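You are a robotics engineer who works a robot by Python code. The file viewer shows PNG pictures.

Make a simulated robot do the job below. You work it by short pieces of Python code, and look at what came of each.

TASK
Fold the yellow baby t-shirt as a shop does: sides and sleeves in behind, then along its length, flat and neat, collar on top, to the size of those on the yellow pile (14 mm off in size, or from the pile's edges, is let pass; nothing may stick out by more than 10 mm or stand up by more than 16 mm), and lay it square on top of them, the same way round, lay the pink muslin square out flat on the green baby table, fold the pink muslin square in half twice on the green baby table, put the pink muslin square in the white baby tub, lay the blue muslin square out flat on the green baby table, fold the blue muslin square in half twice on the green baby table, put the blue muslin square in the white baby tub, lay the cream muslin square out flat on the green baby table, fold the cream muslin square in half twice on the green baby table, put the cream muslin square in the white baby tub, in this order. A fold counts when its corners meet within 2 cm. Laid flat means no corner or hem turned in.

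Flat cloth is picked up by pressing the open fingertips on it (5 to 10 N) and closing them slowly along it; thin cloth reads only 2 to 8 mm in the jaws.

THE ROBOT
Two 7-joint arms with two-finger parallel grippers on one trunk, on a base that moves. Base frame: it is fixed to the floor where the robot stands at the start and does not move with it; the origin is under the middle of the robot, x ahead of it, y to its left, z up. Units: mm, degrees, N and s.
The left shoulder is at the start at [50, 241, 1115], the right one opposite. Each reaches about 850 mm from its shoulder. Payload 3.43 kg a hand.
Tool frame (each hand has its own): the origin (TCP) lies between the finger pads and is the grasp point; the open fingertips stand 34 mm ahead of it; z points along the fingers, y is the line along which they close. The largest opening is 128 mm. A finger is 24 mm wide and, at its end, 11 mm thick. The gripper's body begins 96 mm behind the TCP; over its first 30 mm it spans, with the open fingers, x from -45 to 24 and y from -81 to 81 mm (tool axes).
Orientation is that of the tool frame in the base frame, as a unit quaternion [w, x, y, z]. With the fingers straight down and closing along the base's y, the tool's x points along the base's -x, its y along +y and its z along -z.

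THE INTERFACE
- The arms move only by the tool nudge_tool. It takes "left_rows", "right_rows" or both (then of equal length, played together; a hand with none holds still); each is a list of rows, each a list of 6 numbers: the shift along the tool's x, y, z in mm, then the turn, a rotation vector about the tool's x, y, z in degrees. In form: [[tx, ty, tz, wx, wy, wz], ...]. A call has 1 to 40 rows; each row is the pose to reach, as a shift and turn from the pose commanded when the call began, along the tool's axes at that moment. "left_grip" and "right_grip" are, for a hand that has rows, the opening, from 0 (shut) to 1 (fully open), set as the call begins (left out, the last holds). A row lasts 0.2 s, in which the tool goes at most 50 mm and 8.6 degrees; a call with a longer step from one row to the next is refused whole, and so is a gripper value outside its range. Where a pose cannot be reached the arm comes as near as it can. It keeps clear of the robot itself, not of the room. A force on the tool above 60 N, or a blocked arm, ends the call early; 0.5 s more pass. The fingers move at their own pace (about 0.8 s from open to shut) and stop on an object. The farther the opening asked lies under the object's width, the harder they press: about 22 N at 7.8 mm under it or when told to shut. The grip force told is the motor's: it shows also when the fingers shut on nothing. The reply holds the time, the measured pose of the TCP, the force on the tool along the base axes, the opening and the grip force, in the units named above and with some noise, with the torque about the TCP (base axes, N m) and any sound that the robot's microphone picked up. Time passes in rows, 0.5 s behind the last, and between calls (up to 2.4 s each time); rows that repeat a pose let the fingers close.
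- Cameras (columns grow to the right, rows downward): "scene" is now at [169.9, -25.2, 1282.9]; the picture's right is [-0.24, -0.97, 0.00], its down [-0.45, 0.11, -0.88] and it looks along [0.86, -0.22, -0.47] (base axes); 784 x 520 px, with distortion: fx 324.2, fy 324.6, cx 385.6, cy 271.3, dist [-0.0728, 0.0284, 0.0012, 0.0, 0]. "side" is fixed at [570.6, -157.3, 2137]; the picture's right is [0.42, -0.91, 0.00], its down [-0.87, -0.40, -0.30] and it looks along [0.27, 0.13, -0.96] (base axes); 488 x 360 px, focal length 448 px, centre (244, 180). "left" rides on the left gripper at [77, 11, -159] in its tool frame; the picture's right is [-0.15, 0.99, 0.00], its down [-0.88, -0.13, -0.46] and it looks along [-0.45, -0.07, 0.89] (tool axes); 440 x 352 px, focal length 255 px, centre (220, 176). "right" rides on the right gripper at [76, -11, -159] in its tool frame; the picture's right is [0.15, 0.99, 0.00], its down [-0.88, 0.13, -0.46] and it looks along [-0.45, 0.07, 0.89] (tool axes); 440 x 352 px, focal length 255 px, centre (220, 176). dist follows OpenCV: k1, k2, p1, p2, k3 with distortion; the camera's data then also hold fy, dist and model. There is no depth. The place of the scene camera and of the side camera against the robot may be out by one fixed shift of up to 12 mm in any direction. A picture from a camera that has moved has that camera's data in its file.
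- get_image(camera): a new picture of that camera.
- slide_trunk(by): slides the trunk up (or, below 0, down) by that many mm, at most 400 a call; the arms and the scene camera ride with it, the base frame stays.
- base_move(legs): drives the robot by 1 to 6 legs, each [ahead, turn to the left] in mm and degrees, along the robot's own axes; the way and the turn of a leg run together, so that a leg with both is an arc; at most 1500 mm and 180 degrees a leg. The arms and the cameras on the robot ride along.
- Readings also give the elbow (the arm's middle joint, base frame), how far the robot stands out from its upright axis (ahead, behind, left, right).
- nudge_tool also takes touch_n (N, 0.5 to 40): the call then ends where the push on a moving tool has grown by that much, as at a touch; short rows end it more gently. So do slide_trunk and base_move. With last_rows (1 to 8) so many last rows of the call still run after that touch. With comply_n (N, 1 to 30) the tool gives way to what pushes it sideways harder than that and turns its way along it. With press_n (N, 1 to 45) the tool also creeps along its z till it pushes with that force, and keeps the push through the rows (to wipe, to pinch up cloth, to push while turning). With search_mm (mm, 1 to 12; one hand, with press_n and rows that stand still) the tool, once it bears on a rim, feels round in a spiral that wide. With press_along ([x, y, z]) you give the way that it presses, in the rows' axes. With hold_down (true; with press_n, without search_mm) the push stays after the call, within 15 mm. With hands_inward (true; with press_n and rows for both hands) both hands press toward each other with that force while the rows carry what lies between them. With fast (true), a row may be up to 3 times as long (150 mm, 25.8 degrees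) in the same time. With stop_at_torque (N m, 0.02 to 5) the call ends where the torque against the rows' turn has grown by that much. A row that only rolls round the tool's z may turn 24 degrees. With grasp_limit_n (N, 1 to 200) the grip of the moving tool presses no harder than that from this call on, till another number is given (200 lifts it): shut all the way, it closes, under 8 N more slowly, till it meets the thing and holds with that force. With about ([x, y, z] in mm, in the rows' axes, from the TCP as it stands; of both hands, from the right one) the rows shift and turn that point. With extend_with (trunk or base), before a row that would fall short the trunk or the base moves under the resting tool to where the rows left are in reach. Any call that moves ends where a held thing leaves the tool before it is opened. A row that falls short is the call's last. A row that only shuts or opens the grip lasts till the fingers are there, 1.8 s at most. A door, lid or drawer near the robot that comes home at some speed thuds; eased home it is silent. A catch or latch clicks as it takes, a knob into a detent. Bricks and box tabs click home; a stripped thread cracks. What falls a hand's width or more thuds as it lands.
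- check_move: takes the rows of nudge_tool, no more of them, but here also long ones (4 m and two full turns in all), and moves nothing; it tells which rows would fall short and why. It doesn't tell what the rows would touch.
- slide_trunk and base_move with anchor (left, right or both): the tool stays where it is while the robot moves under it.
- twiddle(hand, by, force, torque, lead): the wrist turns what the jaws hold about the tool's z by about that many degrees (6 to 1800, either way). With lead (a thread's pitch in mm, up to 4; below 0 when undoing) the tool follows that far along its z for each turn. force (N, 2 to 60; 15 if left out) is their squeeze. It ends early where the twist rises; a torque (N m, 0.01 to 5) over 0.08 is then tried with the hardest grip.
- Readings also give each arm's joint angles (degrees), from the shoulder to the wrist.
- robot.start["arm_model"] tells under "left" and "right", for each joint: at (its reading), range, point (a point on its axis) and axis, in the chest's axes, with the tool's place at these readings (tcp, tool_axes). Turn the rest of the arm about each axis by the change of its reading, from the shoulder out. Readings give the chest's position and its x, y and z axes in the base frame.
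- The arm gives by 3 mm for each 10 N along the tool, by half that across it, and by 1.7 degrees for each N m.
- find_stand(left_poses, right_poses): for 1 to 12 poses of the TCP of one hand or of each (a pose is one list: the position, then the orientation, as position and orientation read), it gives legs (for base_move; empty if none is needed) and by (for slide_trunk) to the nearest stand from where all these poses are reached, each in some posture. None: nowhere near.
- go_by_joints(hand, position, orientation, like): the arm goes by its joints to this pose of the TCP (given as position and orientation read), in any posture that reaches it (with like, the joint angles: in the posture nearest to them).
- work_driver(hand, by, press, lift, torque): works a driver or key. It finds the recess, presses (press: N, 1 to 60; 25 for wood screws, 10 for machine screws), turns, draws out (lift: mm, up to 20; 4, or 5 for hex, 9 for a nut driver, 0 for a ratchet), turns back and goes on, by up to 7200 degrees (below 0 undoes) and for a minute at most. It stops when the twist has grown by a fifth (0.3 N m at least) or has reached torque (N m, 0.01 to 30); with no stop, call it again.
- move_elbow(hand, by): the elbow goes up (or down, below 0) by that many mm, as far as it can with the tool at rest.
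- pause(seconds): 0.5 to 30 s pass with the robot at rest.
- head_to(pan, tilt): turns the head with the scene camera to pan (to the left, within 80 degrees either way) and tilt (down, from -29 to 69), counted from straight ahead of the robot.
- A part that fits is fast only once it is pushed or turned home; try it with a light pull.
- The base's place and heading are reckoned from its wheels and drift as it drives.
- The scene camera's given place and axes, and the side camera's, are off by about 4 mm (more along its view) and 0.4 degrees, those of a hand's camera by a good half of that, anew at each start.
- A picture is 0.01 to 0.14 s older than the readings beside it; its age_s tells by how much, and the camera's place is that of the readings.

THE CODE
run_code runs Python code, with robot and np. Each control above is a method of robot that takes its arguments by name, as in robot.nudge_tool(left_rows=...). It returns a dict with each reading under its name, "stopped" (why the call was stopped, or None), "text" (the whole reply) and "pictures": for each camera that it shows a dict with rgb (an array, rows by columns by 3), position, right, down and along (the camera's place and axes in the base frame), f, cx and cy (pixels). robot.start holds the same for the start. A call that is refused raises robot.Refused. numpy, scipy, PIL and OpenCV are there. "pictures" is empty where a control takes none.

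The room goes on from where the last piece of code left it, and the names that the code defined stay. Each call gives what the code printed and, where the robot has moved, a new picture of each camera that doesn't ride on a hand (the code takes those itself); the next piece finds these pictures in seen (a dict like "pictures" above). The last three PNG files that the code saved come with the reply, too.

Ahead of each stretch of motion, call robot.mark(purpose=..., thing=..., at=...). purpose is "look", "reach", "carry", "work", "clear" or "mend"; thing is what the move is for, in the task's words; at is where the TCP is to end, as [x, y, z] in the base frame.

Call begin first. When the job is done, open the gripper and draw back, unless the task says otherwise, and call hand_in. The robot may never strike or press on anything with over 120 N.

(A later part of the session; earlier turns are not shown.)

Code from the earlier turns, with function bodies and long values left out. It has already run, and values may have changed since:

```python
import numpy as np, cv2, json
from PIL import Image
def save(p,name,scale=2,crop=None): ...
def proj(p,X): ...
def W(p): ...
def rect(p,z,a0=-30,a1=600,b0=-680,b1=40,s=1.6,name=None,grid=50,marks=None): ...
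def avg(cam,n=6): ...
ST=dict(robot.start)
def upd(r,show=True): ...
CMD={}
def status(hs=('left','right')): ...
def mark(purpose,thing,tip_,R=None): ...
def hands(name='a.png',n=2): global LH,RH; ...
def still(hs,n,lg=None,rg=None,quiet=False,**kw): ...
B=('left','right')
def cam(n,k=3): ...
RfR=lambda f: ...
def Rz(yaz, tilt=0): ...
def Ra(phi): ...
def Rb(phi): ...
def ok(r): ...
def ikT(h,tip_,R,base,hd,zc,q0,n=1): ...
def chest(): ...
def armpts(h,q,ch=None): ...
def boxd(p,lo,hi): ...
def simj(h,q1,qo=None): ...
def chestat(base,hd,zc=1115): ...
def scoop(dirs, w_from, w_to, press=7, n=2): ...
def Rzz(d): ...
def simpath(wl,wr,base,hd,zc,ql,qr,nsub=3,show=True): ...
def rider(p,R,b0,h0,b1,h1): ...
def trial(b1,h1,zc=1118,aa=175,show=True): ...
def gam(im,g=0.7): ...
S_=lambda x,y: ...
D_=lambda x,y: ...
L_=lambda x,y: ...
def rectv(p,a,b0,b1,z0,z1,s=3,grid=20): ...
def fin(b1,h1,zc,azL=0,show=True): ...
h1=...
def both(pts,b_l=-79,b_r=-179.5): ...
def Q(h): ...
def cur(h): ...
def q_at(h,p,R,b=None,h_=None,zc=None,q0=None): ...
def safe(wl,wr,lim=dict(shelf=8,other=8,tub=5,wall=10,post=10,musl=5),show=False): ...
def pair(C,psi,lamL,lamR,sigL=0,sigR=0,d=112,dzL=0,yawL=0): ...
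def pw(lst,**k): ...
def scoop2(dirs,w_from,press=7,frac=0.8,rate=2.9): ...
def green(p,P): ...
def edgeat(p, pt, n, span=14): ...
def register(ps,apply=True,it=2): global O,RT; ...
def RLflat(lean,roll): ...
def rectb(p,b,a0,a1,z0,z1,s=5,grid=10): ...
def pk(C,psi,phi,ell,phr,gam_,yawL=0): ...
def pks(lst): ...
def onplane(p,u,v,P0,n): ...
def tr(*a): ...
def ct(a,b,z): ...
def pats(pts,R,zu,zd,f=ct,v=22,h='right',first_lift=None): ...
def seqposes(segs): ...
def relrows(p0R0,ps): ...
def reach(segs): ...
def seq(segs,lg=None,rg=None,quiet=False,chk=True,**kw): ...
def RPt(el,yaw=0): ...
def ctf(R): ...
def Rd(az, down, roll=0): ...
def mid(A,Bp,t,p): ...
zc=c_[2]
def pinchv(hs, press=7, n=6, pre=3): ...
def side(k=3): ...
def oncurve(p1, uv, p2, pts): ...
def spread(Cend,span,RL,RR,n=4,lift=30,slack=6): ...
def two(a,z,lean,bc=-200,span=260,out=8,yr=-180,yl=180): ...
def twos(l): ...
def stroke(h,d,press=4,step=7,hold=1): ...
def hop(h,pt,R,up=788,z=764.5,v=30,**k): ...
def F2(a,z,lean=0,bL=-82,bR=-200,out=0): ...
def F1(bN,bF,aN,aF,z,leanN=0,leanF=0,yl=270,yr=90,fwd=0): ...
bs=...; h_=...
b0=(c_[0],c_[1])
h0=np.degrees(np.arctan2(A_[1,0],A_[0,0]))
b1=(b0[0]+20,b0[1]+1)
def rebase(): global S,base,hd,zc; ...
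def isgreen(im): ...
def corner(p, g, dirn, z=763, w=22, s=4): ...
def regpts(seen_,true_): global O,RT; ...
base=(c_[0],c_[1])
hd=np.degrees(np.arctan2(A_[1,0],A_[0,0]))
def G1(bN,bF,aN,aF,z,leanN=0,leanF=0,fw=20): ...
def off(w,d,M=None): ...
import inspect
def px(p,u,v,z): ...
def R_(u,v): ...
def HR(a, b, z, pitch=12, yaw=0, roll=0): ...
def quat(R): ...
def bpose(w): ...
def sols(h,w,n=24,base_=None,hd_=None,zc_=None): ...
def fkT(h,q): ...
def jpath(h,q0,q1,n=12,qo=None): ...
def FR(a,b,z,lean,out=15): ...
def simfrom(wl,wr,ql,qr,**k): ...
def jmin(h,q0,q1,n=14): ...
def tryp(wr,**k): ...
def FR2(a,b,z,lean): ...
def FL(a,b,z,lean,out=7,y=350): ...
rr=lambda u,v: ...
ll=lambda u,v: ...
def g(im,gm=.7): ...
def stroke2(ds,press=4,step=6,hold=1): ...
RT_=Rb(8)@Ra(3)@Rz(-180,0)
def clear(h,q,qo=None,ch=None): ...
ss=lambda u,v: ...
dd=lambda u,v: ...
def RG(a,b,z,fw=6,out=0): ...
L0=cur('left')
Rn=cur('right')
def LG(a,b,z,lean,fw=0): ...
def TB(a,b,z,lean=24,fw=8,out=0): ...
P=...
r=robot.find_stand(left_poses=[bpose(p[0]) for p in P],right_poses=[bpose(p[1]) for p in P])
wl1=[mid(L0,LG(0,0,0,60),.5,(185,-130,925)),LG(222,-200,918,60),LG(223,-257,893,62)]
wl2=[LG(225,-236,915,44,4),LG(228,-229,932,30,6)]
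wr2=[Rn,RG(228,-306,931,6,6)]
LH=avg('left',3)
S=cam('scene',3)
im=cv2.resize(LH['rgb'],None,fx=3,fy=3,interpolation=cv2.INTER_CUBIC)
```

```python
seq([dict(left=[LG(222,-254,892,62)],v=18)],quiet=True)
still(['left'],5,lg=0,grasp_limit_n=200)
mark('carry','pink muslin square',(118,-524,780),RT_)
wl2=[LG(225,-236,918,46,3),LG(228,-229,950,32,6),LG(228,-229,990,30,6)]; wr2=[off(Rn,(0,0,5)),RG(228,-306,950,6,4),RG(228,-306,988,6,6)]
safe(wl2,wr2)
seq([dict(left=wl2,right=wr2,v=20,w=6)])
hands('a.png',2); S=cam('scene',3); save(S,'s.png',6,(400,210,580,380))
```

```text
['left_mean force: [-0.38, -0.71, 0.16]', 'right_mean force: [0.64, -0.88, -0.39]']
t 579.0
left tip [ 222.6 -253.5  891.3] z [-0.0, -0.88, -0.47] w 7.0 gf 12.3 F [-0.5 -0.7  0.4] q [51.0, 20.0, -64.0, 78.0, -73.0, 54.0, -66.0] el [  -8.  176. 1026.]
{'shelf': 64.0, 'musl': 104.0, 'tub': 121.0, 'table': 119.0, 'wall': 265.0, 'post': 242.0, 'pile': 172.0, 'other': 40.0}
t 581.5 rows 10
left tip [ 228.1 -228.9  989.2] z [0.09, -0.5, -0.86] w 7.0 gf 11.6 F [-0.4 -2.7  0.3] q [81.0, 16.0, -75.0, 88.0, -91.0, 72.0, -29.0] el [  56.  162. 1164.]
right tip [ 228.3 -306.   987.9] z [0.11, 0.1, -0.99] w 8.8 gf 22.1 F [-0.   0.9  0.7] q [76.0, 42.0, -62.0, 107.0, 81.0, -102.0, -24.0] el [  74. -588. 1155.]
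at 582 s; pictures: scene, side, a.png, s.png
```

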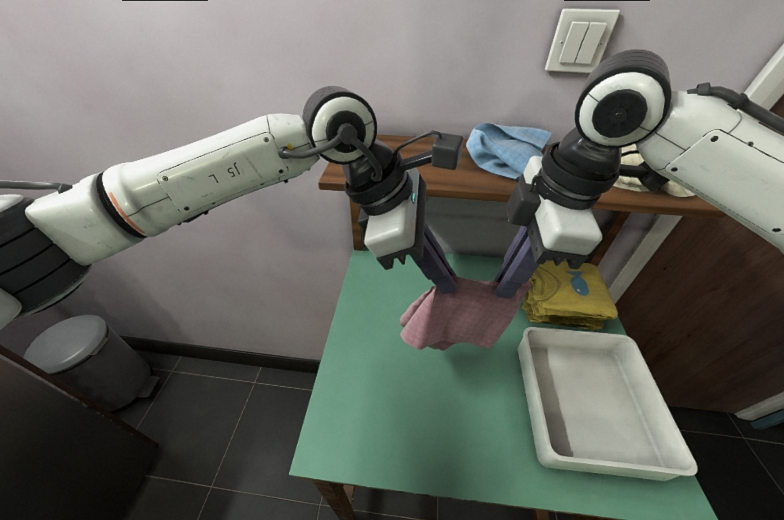

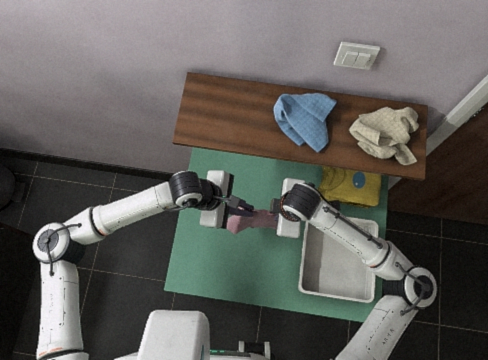

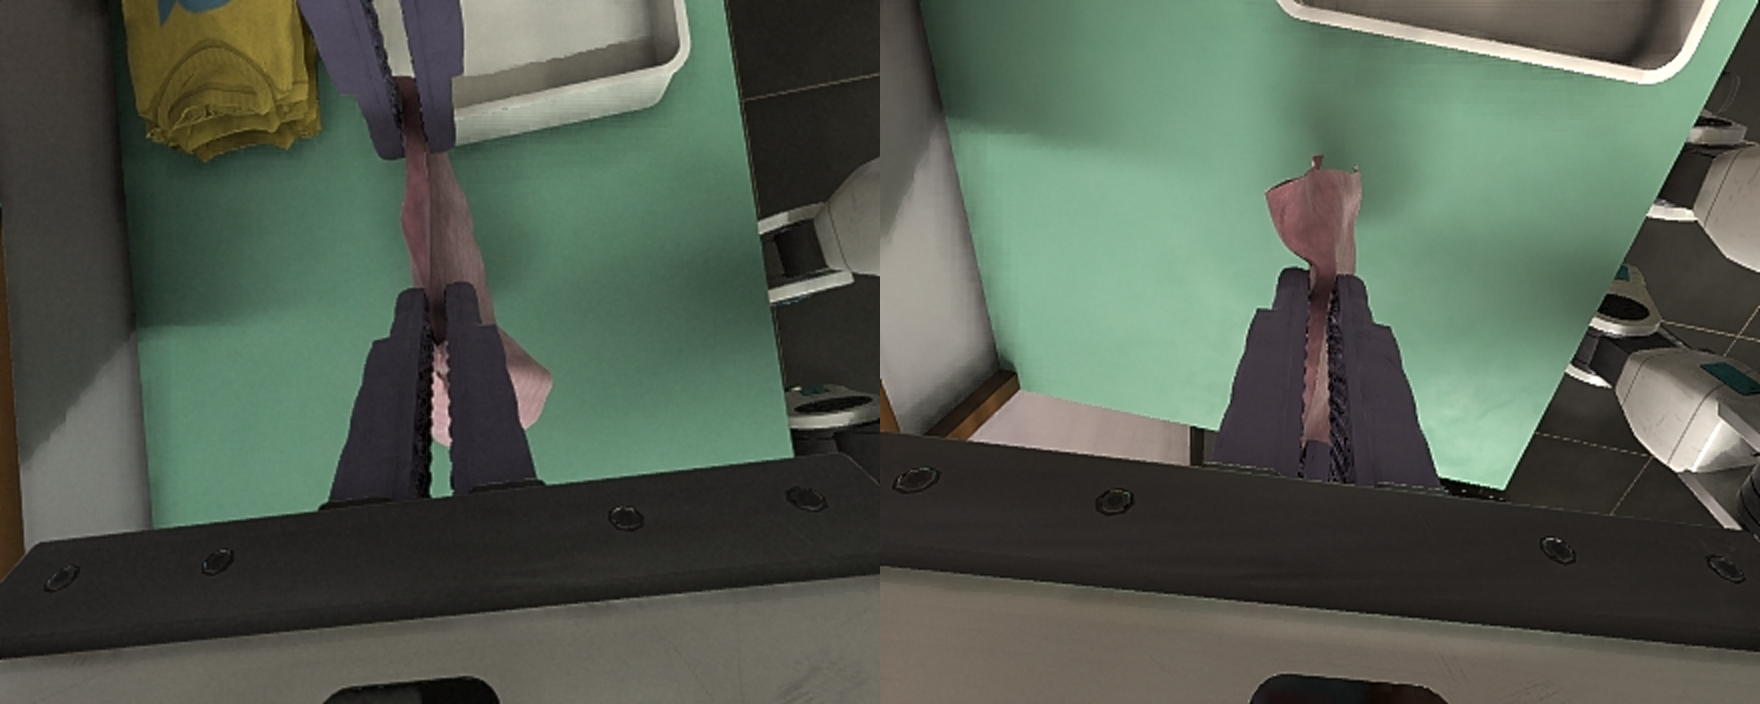

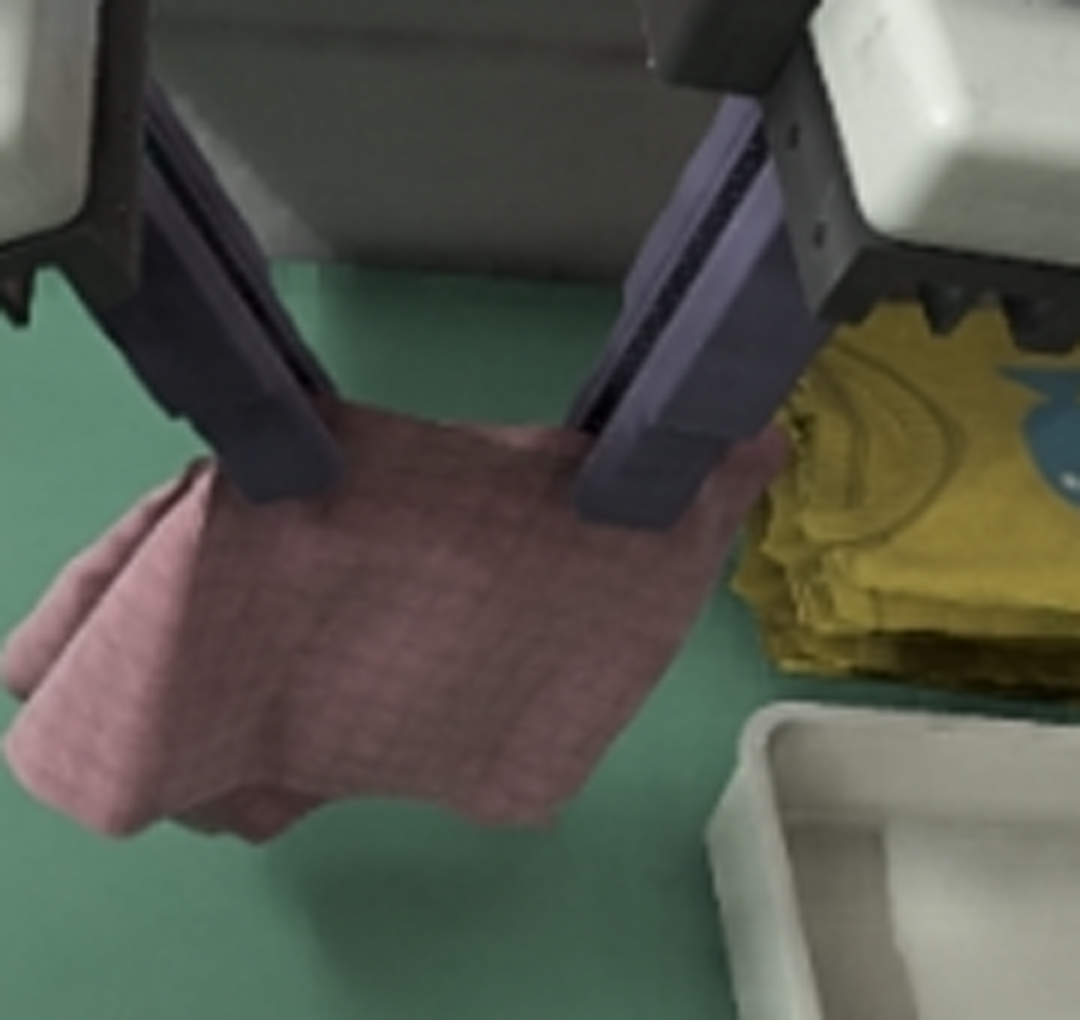

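```python
r=upd(robot.base_move(legs=[[0,-22]])); print(r['stopped'],ST['t'],ST['robot x, y, heading'])
for h in B: CMD[h]=None
S=cam('scene',4); register([S],apply=False); status(); save(S,'s.png',2)
```

```text
None 583.3 [349.4, -163.0, 1.7]
n 33 shift [1.6 3.7] deg -0.12 res 0.15
left tip [ 178.7 -401.9  989.3] z [-0.1, -0.5, -0.86] w 7.2 gf 12.4 F [-1.6 -2.4  0.9] q [81.0, 17.0, -75.0, 89.0, -91.0, 72.0, -29.0] el [ 162.   24. 1164.]
right tip [ 150.3 -473.8  988. ] z [0.14, 0.06, -0.99] w 8.8 gf 21.9 F [1.1 0.6 0.7] q [75.0, 42.0, -62.0, 108.0, 81.0, -102.0, -24.0] el [ -96. -682. 1154.]
at 584 s; pictures: scene, side, s.png
```

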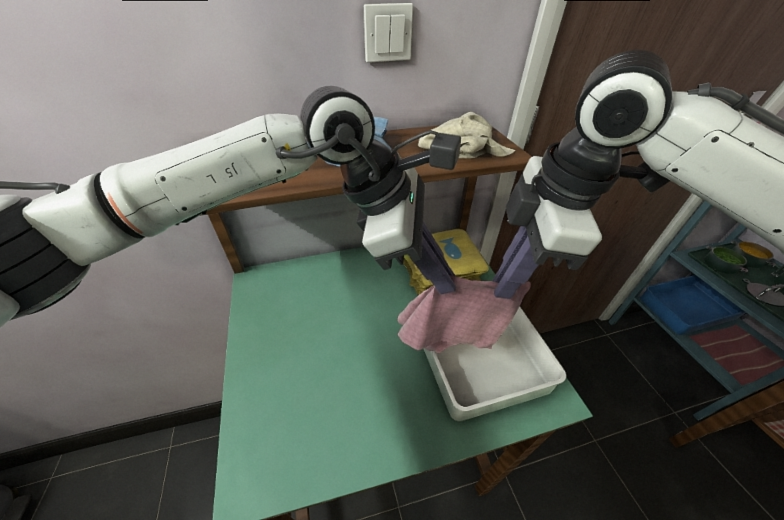

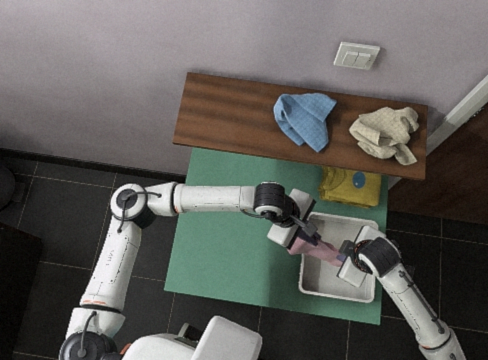

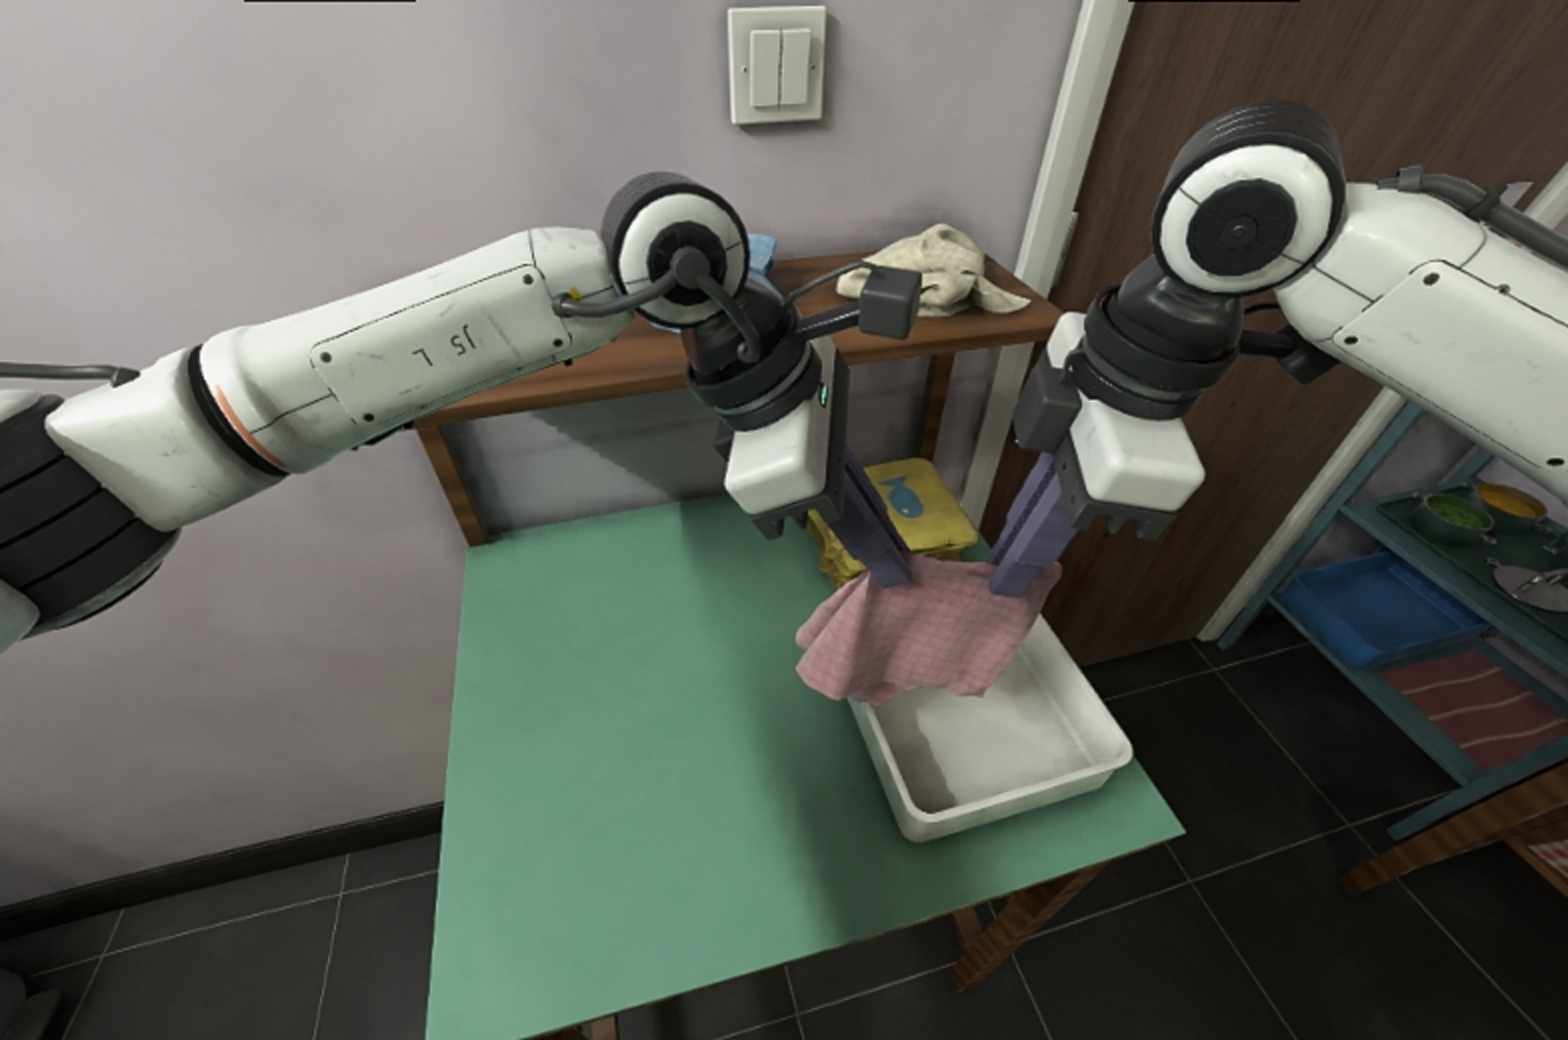

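```python
rebase(); status(); SD=side(3)
Image.fromarray(np.hstack([rect(S,765,30,310,-640,-370,3,grid=20),rect(SD,765,30,310,-640,-370,3,grid=20)])).save('s.png')
def TB(a,b,z,lean=24,fw=8,out=6,sp=77,yaw=0):
    M=Rzz(yaw); l=LG(a,b+sp,z,lean,fw); r=RG(a,b,z,fw,out); c=np.array([a,b+sp/2,z])
    return [(c+M@(w[0]-c),M@w[1]) for w in (l,r)]
P=[TB(210,-508,980,36,10,yaw=-10),TB(244,-530,950,42,12),TB(243,-531,912,42,12),TB(212,-530,872,38,12),TB(160,-528,817,32,10),TB(120,-527,781,26,8)]
safe([p[0] for p in P],[p[1] for p in P],show=True); print(reach([dict(left=[p[0] for p in P],right=[p[1] for p in P])]))
```

```text
n 33 shift [1.5 3.9] deg -0.09 res 0.22
n 33 shift [ 0. -0.] deg -0.01 res 0.26
[-259.2 -189.2] -15.1 1206.2
left tip [ 177.5 -405.7  989.3] z [-0.1, -0.5, -0.86] w 7.2 gf 12.4 F [-1.6 -2.4  0.9] q [81.0, 17.0, -75.0, 89.0, -91.0, 72.0, -29.0] el [ 160.   21. 1164.]
right tip [ 149.2 -477.6  988. ] z [0.14, 0.06, -0.99] w 8.8 gf 21.9 F [1.1 0.6 0.7] q [75.0, 42.0, -62.0, 108.0, 81.0, -102.0, -24.0] el [ -97. -686. 1154.]
0 0.0 e 0.0 0.0 [ 90  18 -87  89 -82  64 -29] [ 98  46 -91 107  94 -85 -23] [90, 118, 154, 219, 287, 340, 208, 55]
0 1.0 e 0.0 0.0 [ 85  18 -85  89 -94  56 -18] [ 96  44 -91  96  91 -81 -43] [67, 101, 143, 208, 271, 329, 175, 56]
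1 1.0 e 0.0 0.0 [  79   17  -87   88 -108   47   -6] [ 89  41 -87  85  89 -79 -62] [57, 96, 116, 176, 262, 322, 136, 57]
2 1.0 e 0.0 0.0 [  75   17  -87   86 -112   44   -7] [ 83  41 -85  85  85 -76 -63] [66, 105, 81, 138, 263, 318, 106, 57]
3 1.0 e 0.0 0.0 [  72   14  -90   88 -120   47    1] [ 76  46 -83  92  79 -74 -60] [105, 143, 47, 99, 295, 332, 111, 56]
4 1.0 e 0.0 0.0 [  69   10  -95   89 -127   52   11] [ 66  51 -81 100  73 -71 -57] [160, 200, 31, 45, 346, 345, 157, 55]
5 1.0 e 0.0 0.0 [  67    4  -98   87 -127   56   16] [ 59  54 -79 104  69 -70 -55] [173, 236, 13, 11, 377, 354, 187, 42]
{'shelf': 57.0, 'musl': 96.0, 'tub': 13.0, 'table': 11.0, 'wall': 262.0, 'post': 318.0, 'pile': 105.0, 'other': 42.0}
(12, 'every row is in reach')
at 584 s; pictures: scene, side, s.png
```

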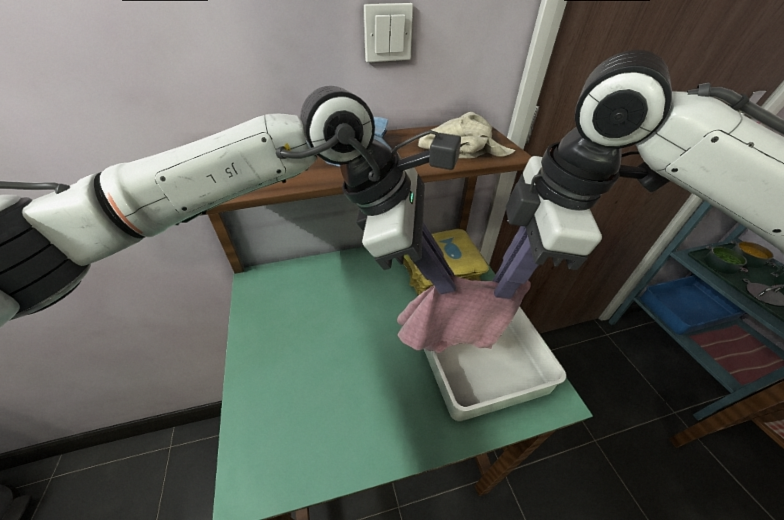

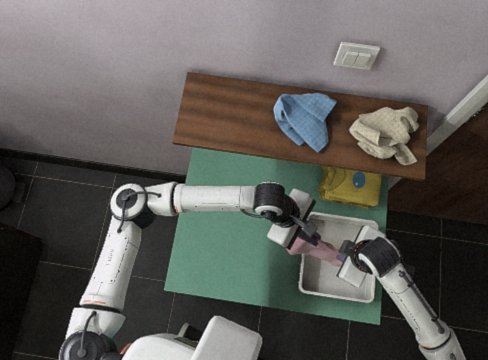

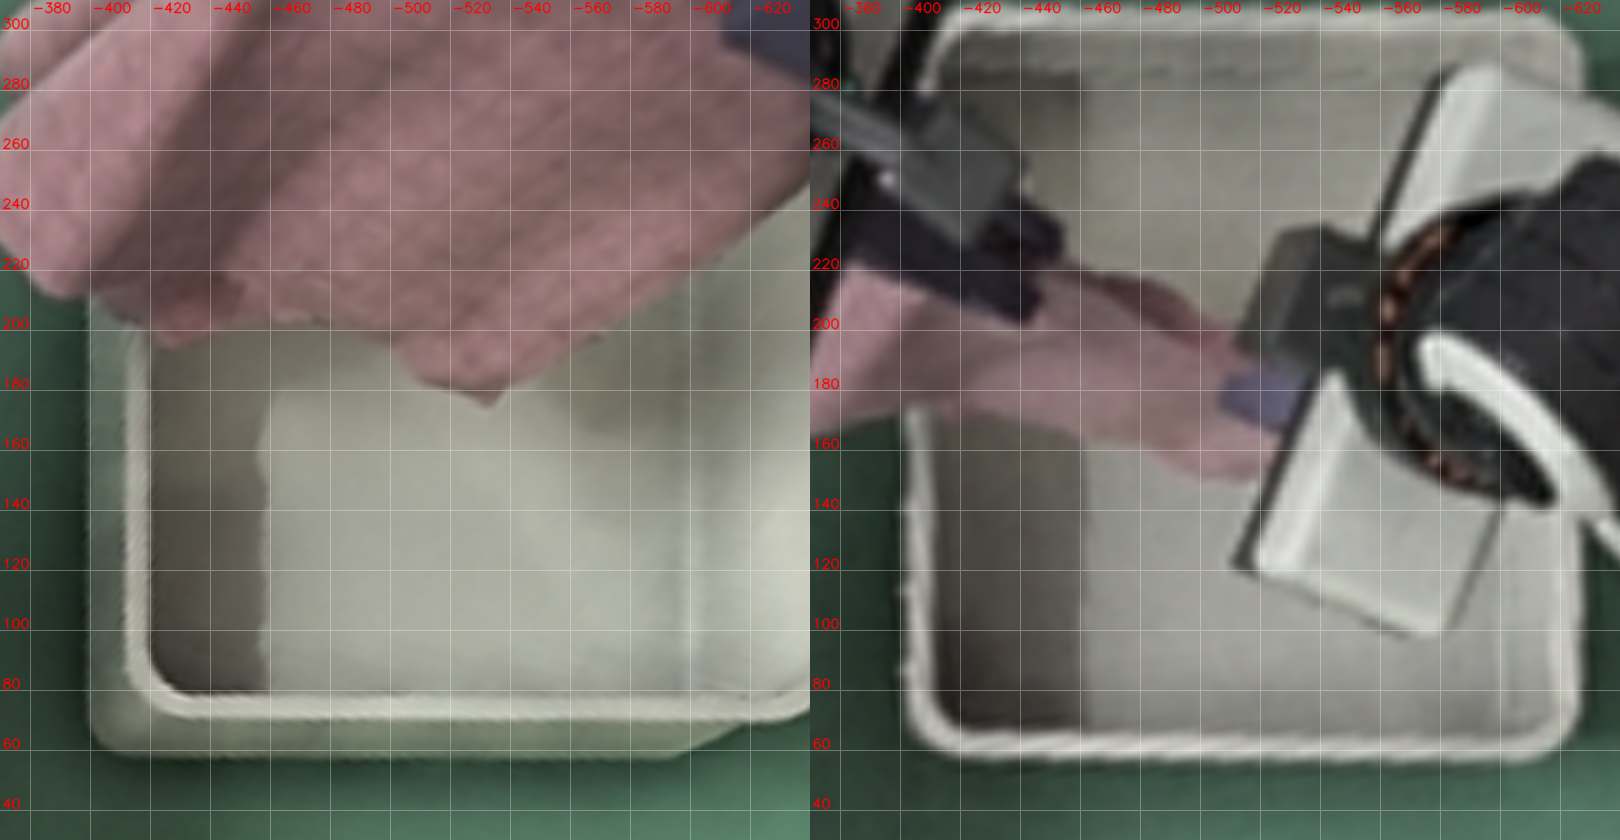

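```python
P=[TB(210,-508,984,36,10,yaw=-10),TB(250,-528,962,42,12)]
seq([dict(left=[p[0] for p in P],right=[p[1] for p in P],v=18,w=5)])
hands('a.png',2); S=cam('scene',3); SD=side(3); save(S,'s.png',5,(380,210,600,430)); rect(SD,820,30,330,-640,-340,3,'b.png',grid=20);
```

```text
t 586.0 rows 9
left tip [ 250.  -452.6  961.9] z [0.16, -0.67, -0.73] w 7.0 gf 11.6 F [-0.3 -3.1  1.7] q [74.0, 17.0, -78.0, 87.0, -111.0, 54.0, -10.0] el [ 153.   22. 1128.]
right tip [ 249.9 -527.7  962.1] z [0.21, 0.11, -0.97] w 8.8 gf 22.4 F [-0.7  2.  -0.6] q [76.0, 37.0, -64.0, 83.0, 76.0, -92.0, -64.0] el [ -75. -667. 1150.]
at 587 s; pictures: scene, side, a.png, s.png, b.png
```

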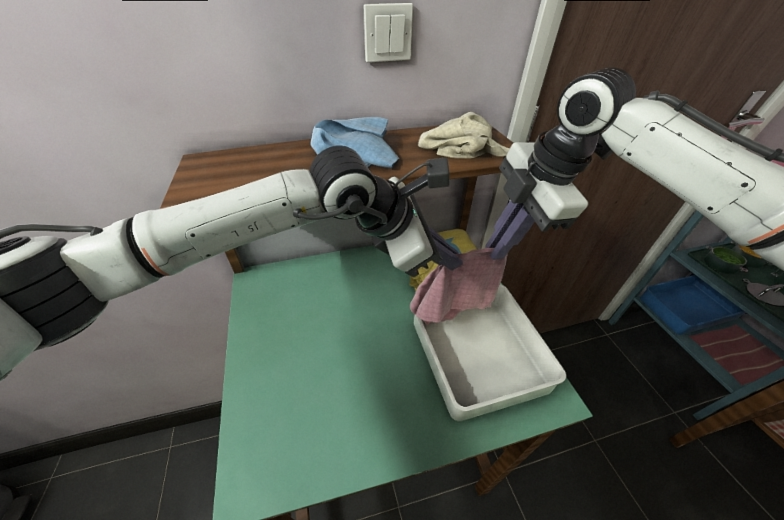

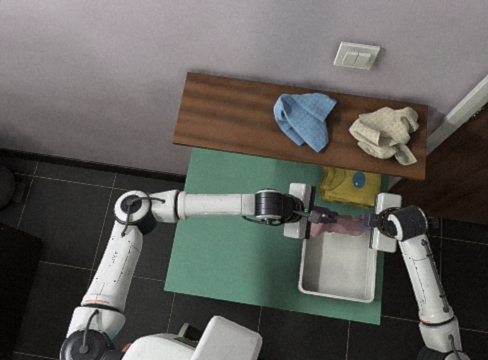

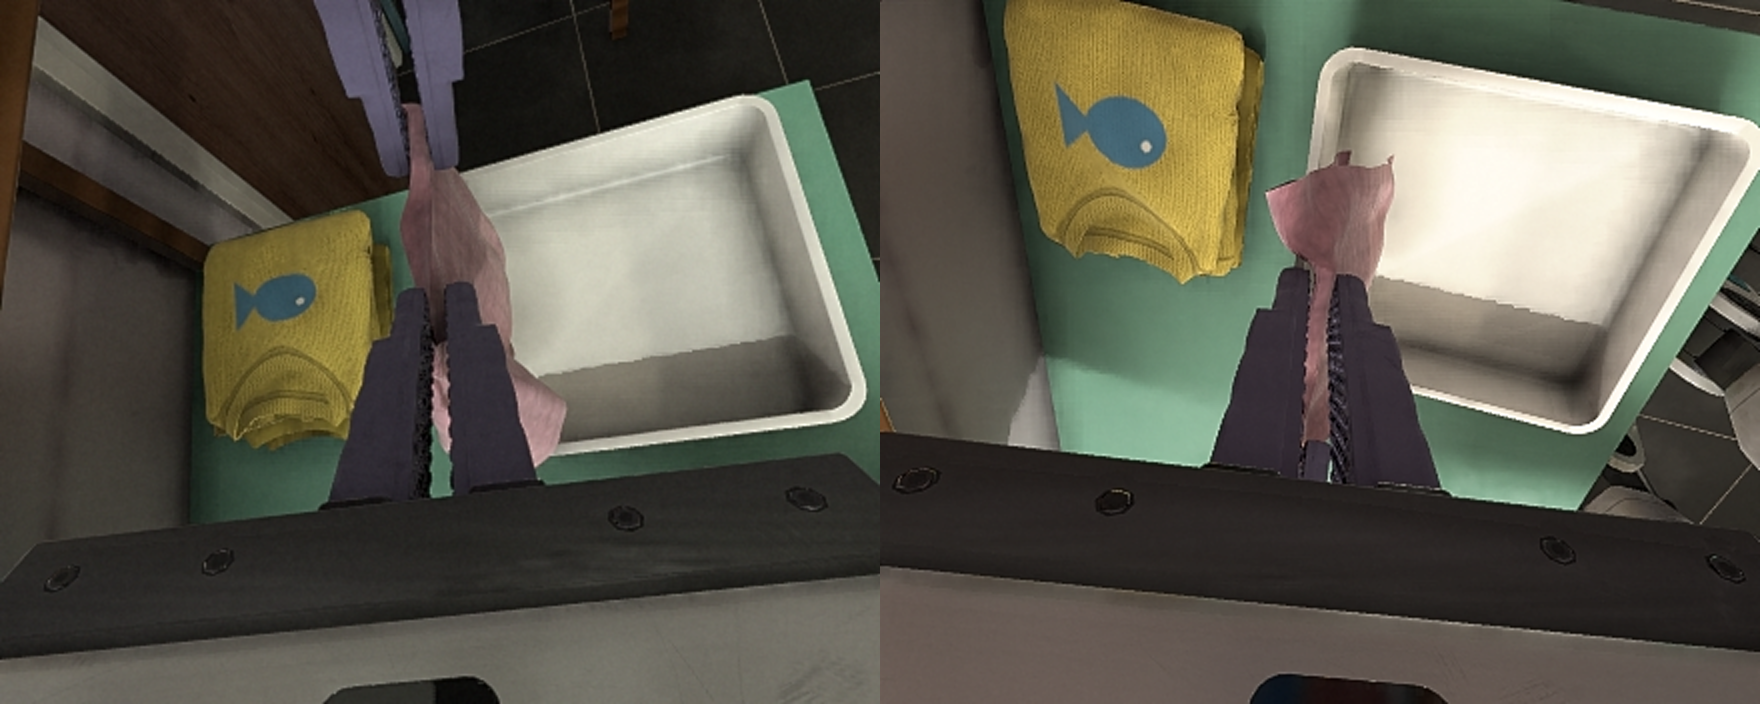

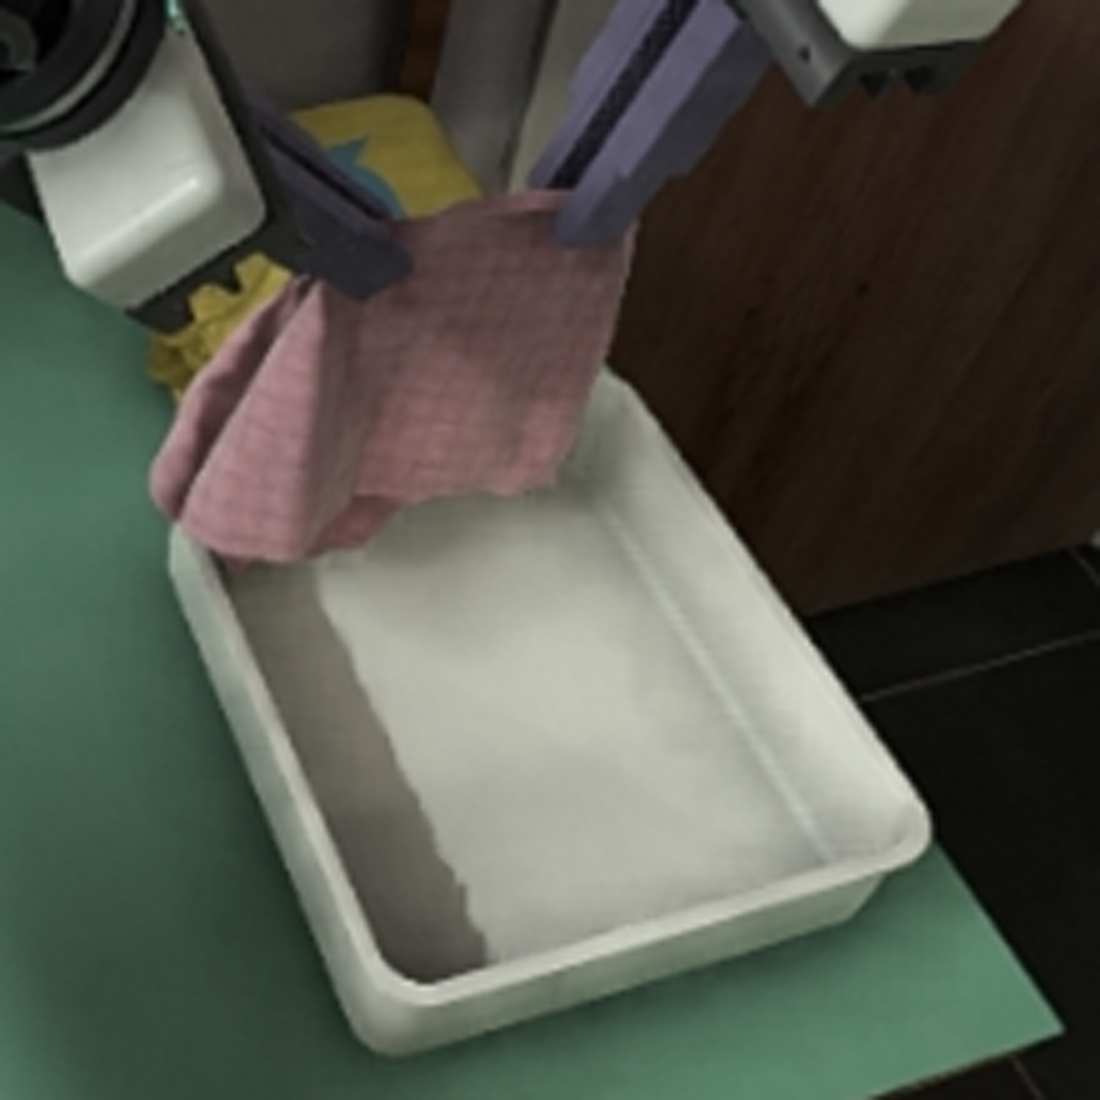

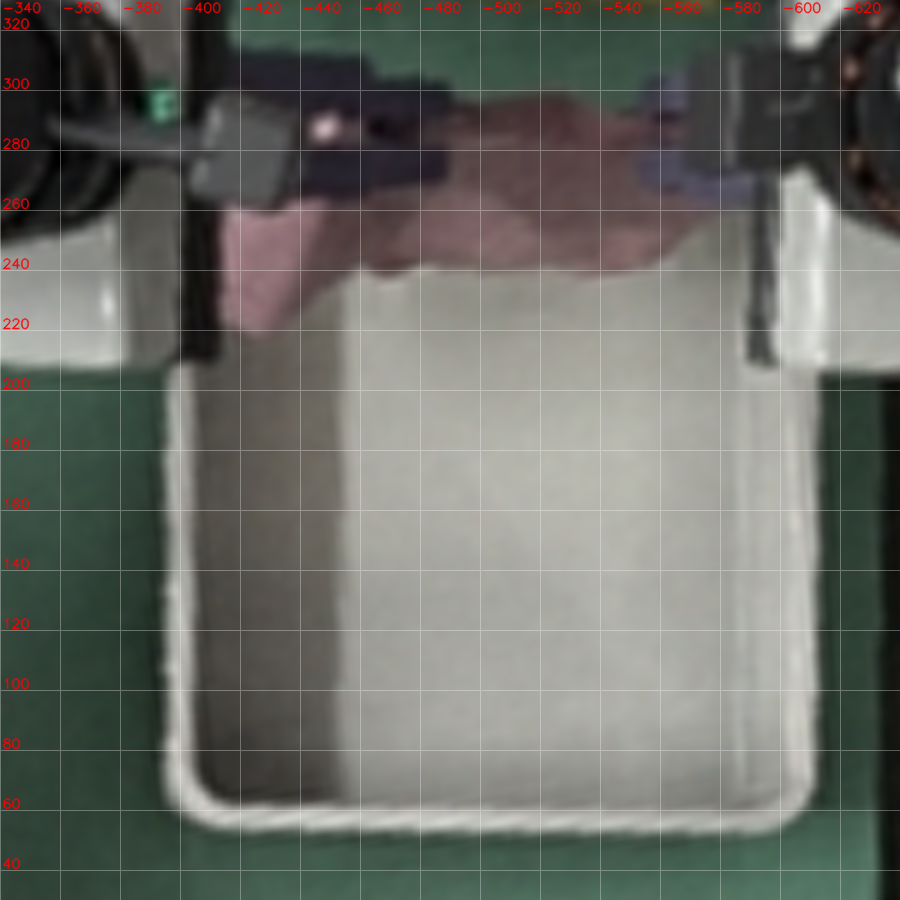

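```python
P=[TB(243,-537,940,42,12),TB(245,-536,908,42,12),TB(215,-533,885,39,14),TB(160,-527,840,33,14),TB(118,-523,796,28,11),TB(106,-522,779,26,8)]
safe([p[0] for p in P],[p[1] for p in P]); mark('carry','pink muslin square',P[-1][1][0],P[-1][1][1])
seq([dict(left=[p[0] for p in P],right=[p[1] for p in P],v=17,w=5)])
hands('a.png',2); S=cam('scene',3); SD=side(3); save(S,'s.png',5,(380,240,600,440)); rect(SD,770,30,330,-640,-340,3,'b.png',grid=20);
```

```text
{'shelf': 51.0, 'musl': 88.0, 'tub': 11.0, 'table': 9.0, 'wall': 256.0, 'post': 318.0, 'pile': 102.0, 'other': 42.0}
t 590.6 rows 17
left tip [ 105.7 -444.4  779.6] z [0.12, -0.44, -0.89] w 7.0 gf 11.4 F [-0.9  0.9  2.7] q [59.0, 6.0, -90.0, 90.0, -134.0, 63.0, 13.0] el [ 111.  -29. 1047.]
right tip [ 105.1 -522.4  779.2] z [0.13, 0.11, -0.99] w 8.8 gf 22.1 F [-1.3 -0.1 -0.1] q [51.0, 54.0, -71.0, 107.0, 66.0, -74.0, -55.0] el [-184. -708. 1087.]
at 591 s; pictures: scene, side, a.png, s.png, b.png
```

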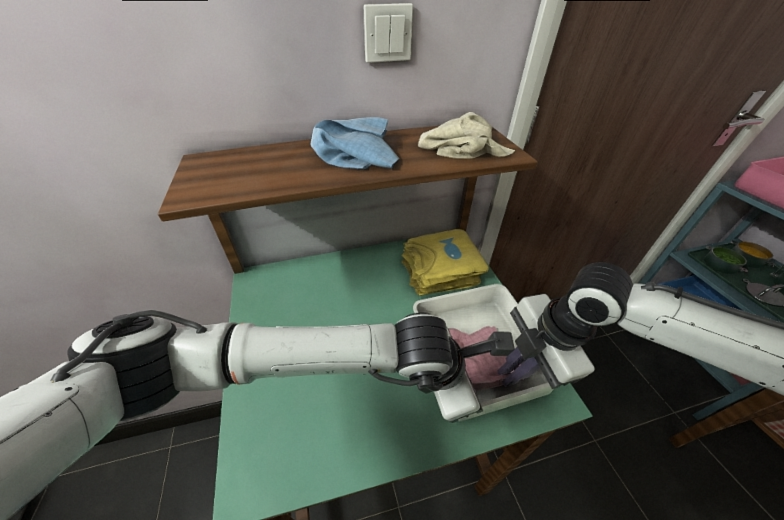

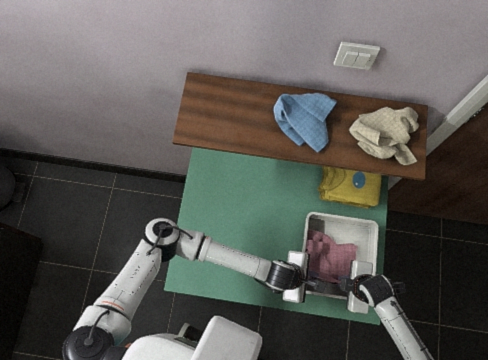

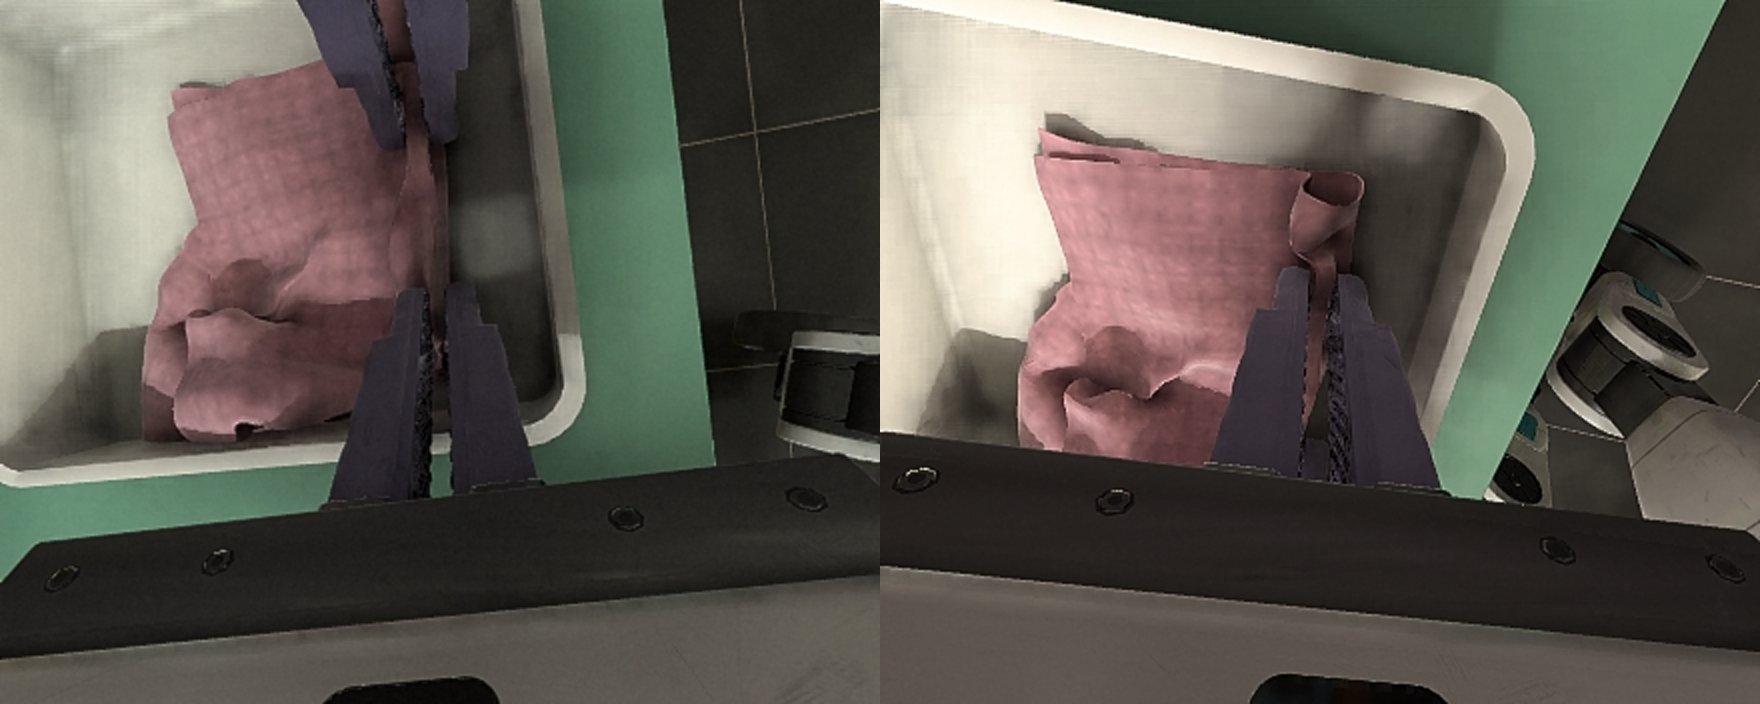

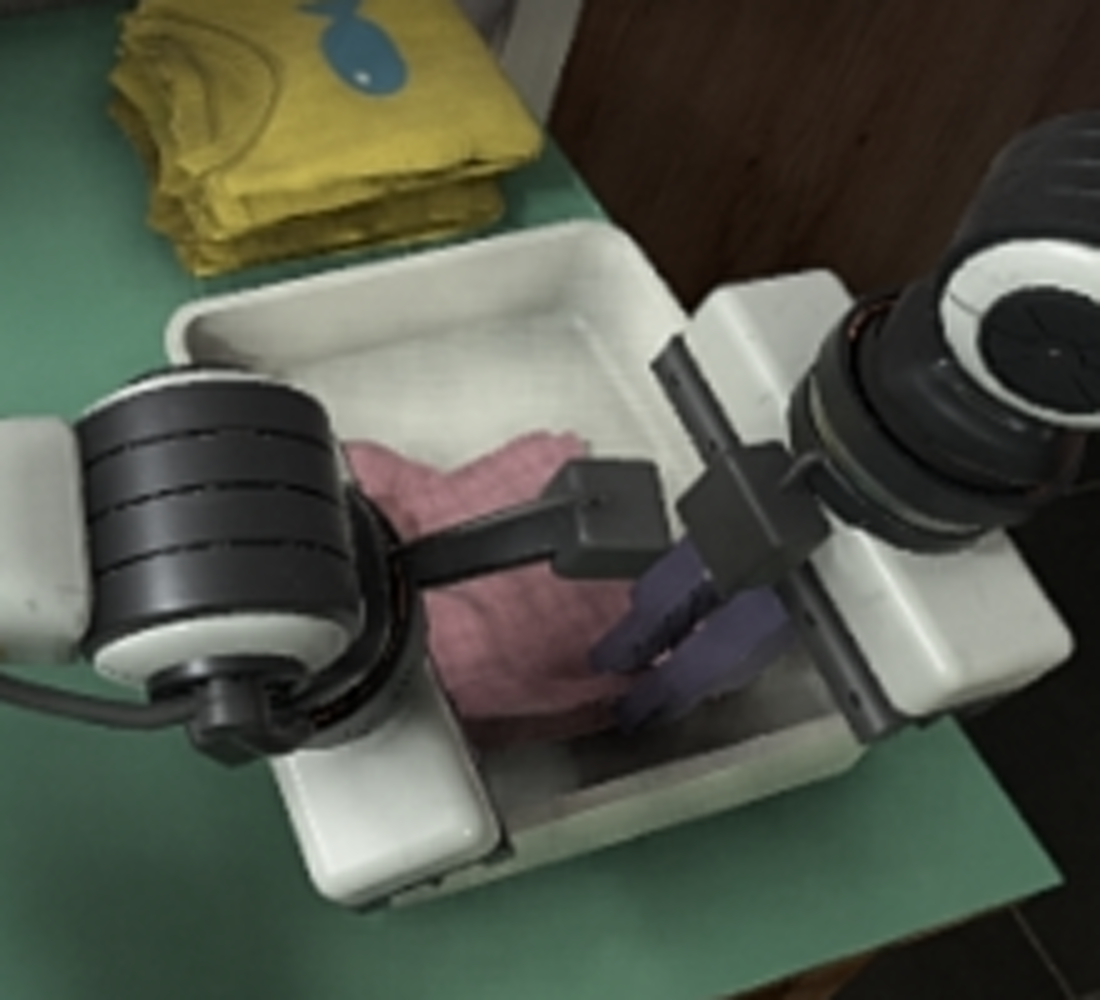

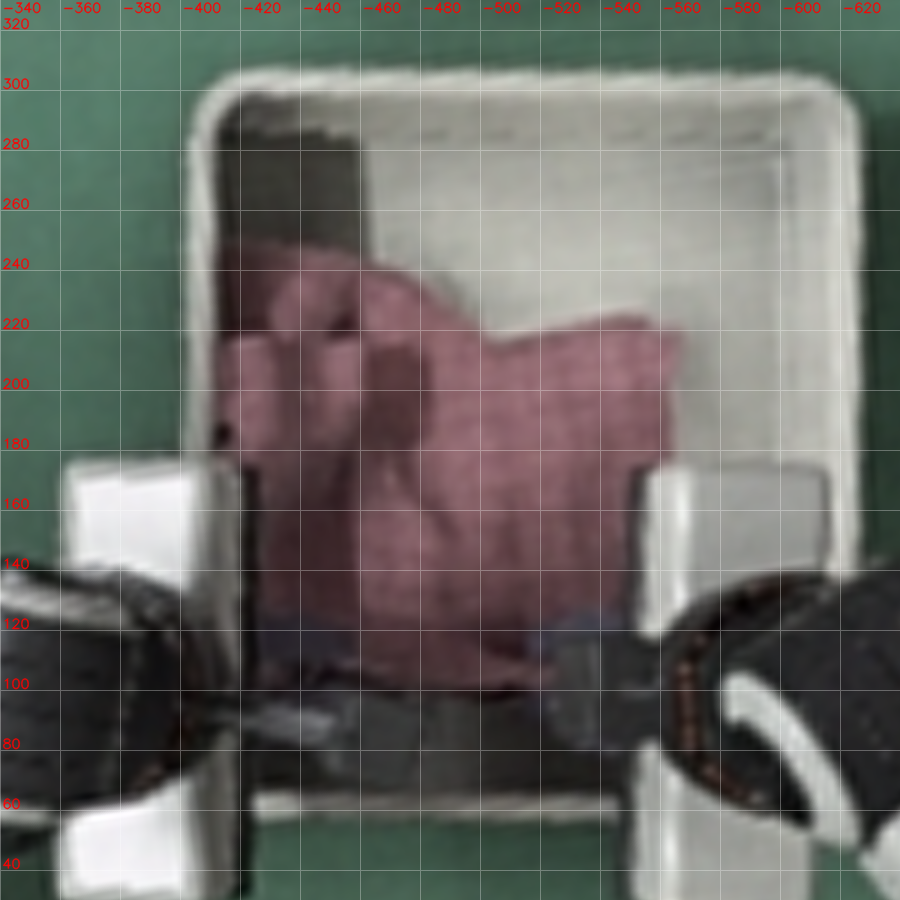

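```python
LH=avg('left',4);RH=avg('right',4)
Image.fromarray(g(cv2.resize(LH['rgb'][20:240,50:260],None,fx=5,fy=5,interpolation=cv2.INTER_CUBIC))).save('a.png')
Image.fromarray(g(cv2.resize(RH['rgb'][40:240,50:260],None,fx=5,fy=5,interpolation=cv2.INTER_CUBIC))).save('b.png')
```

```text
at 591 s; pictures: a.png, b.png
```

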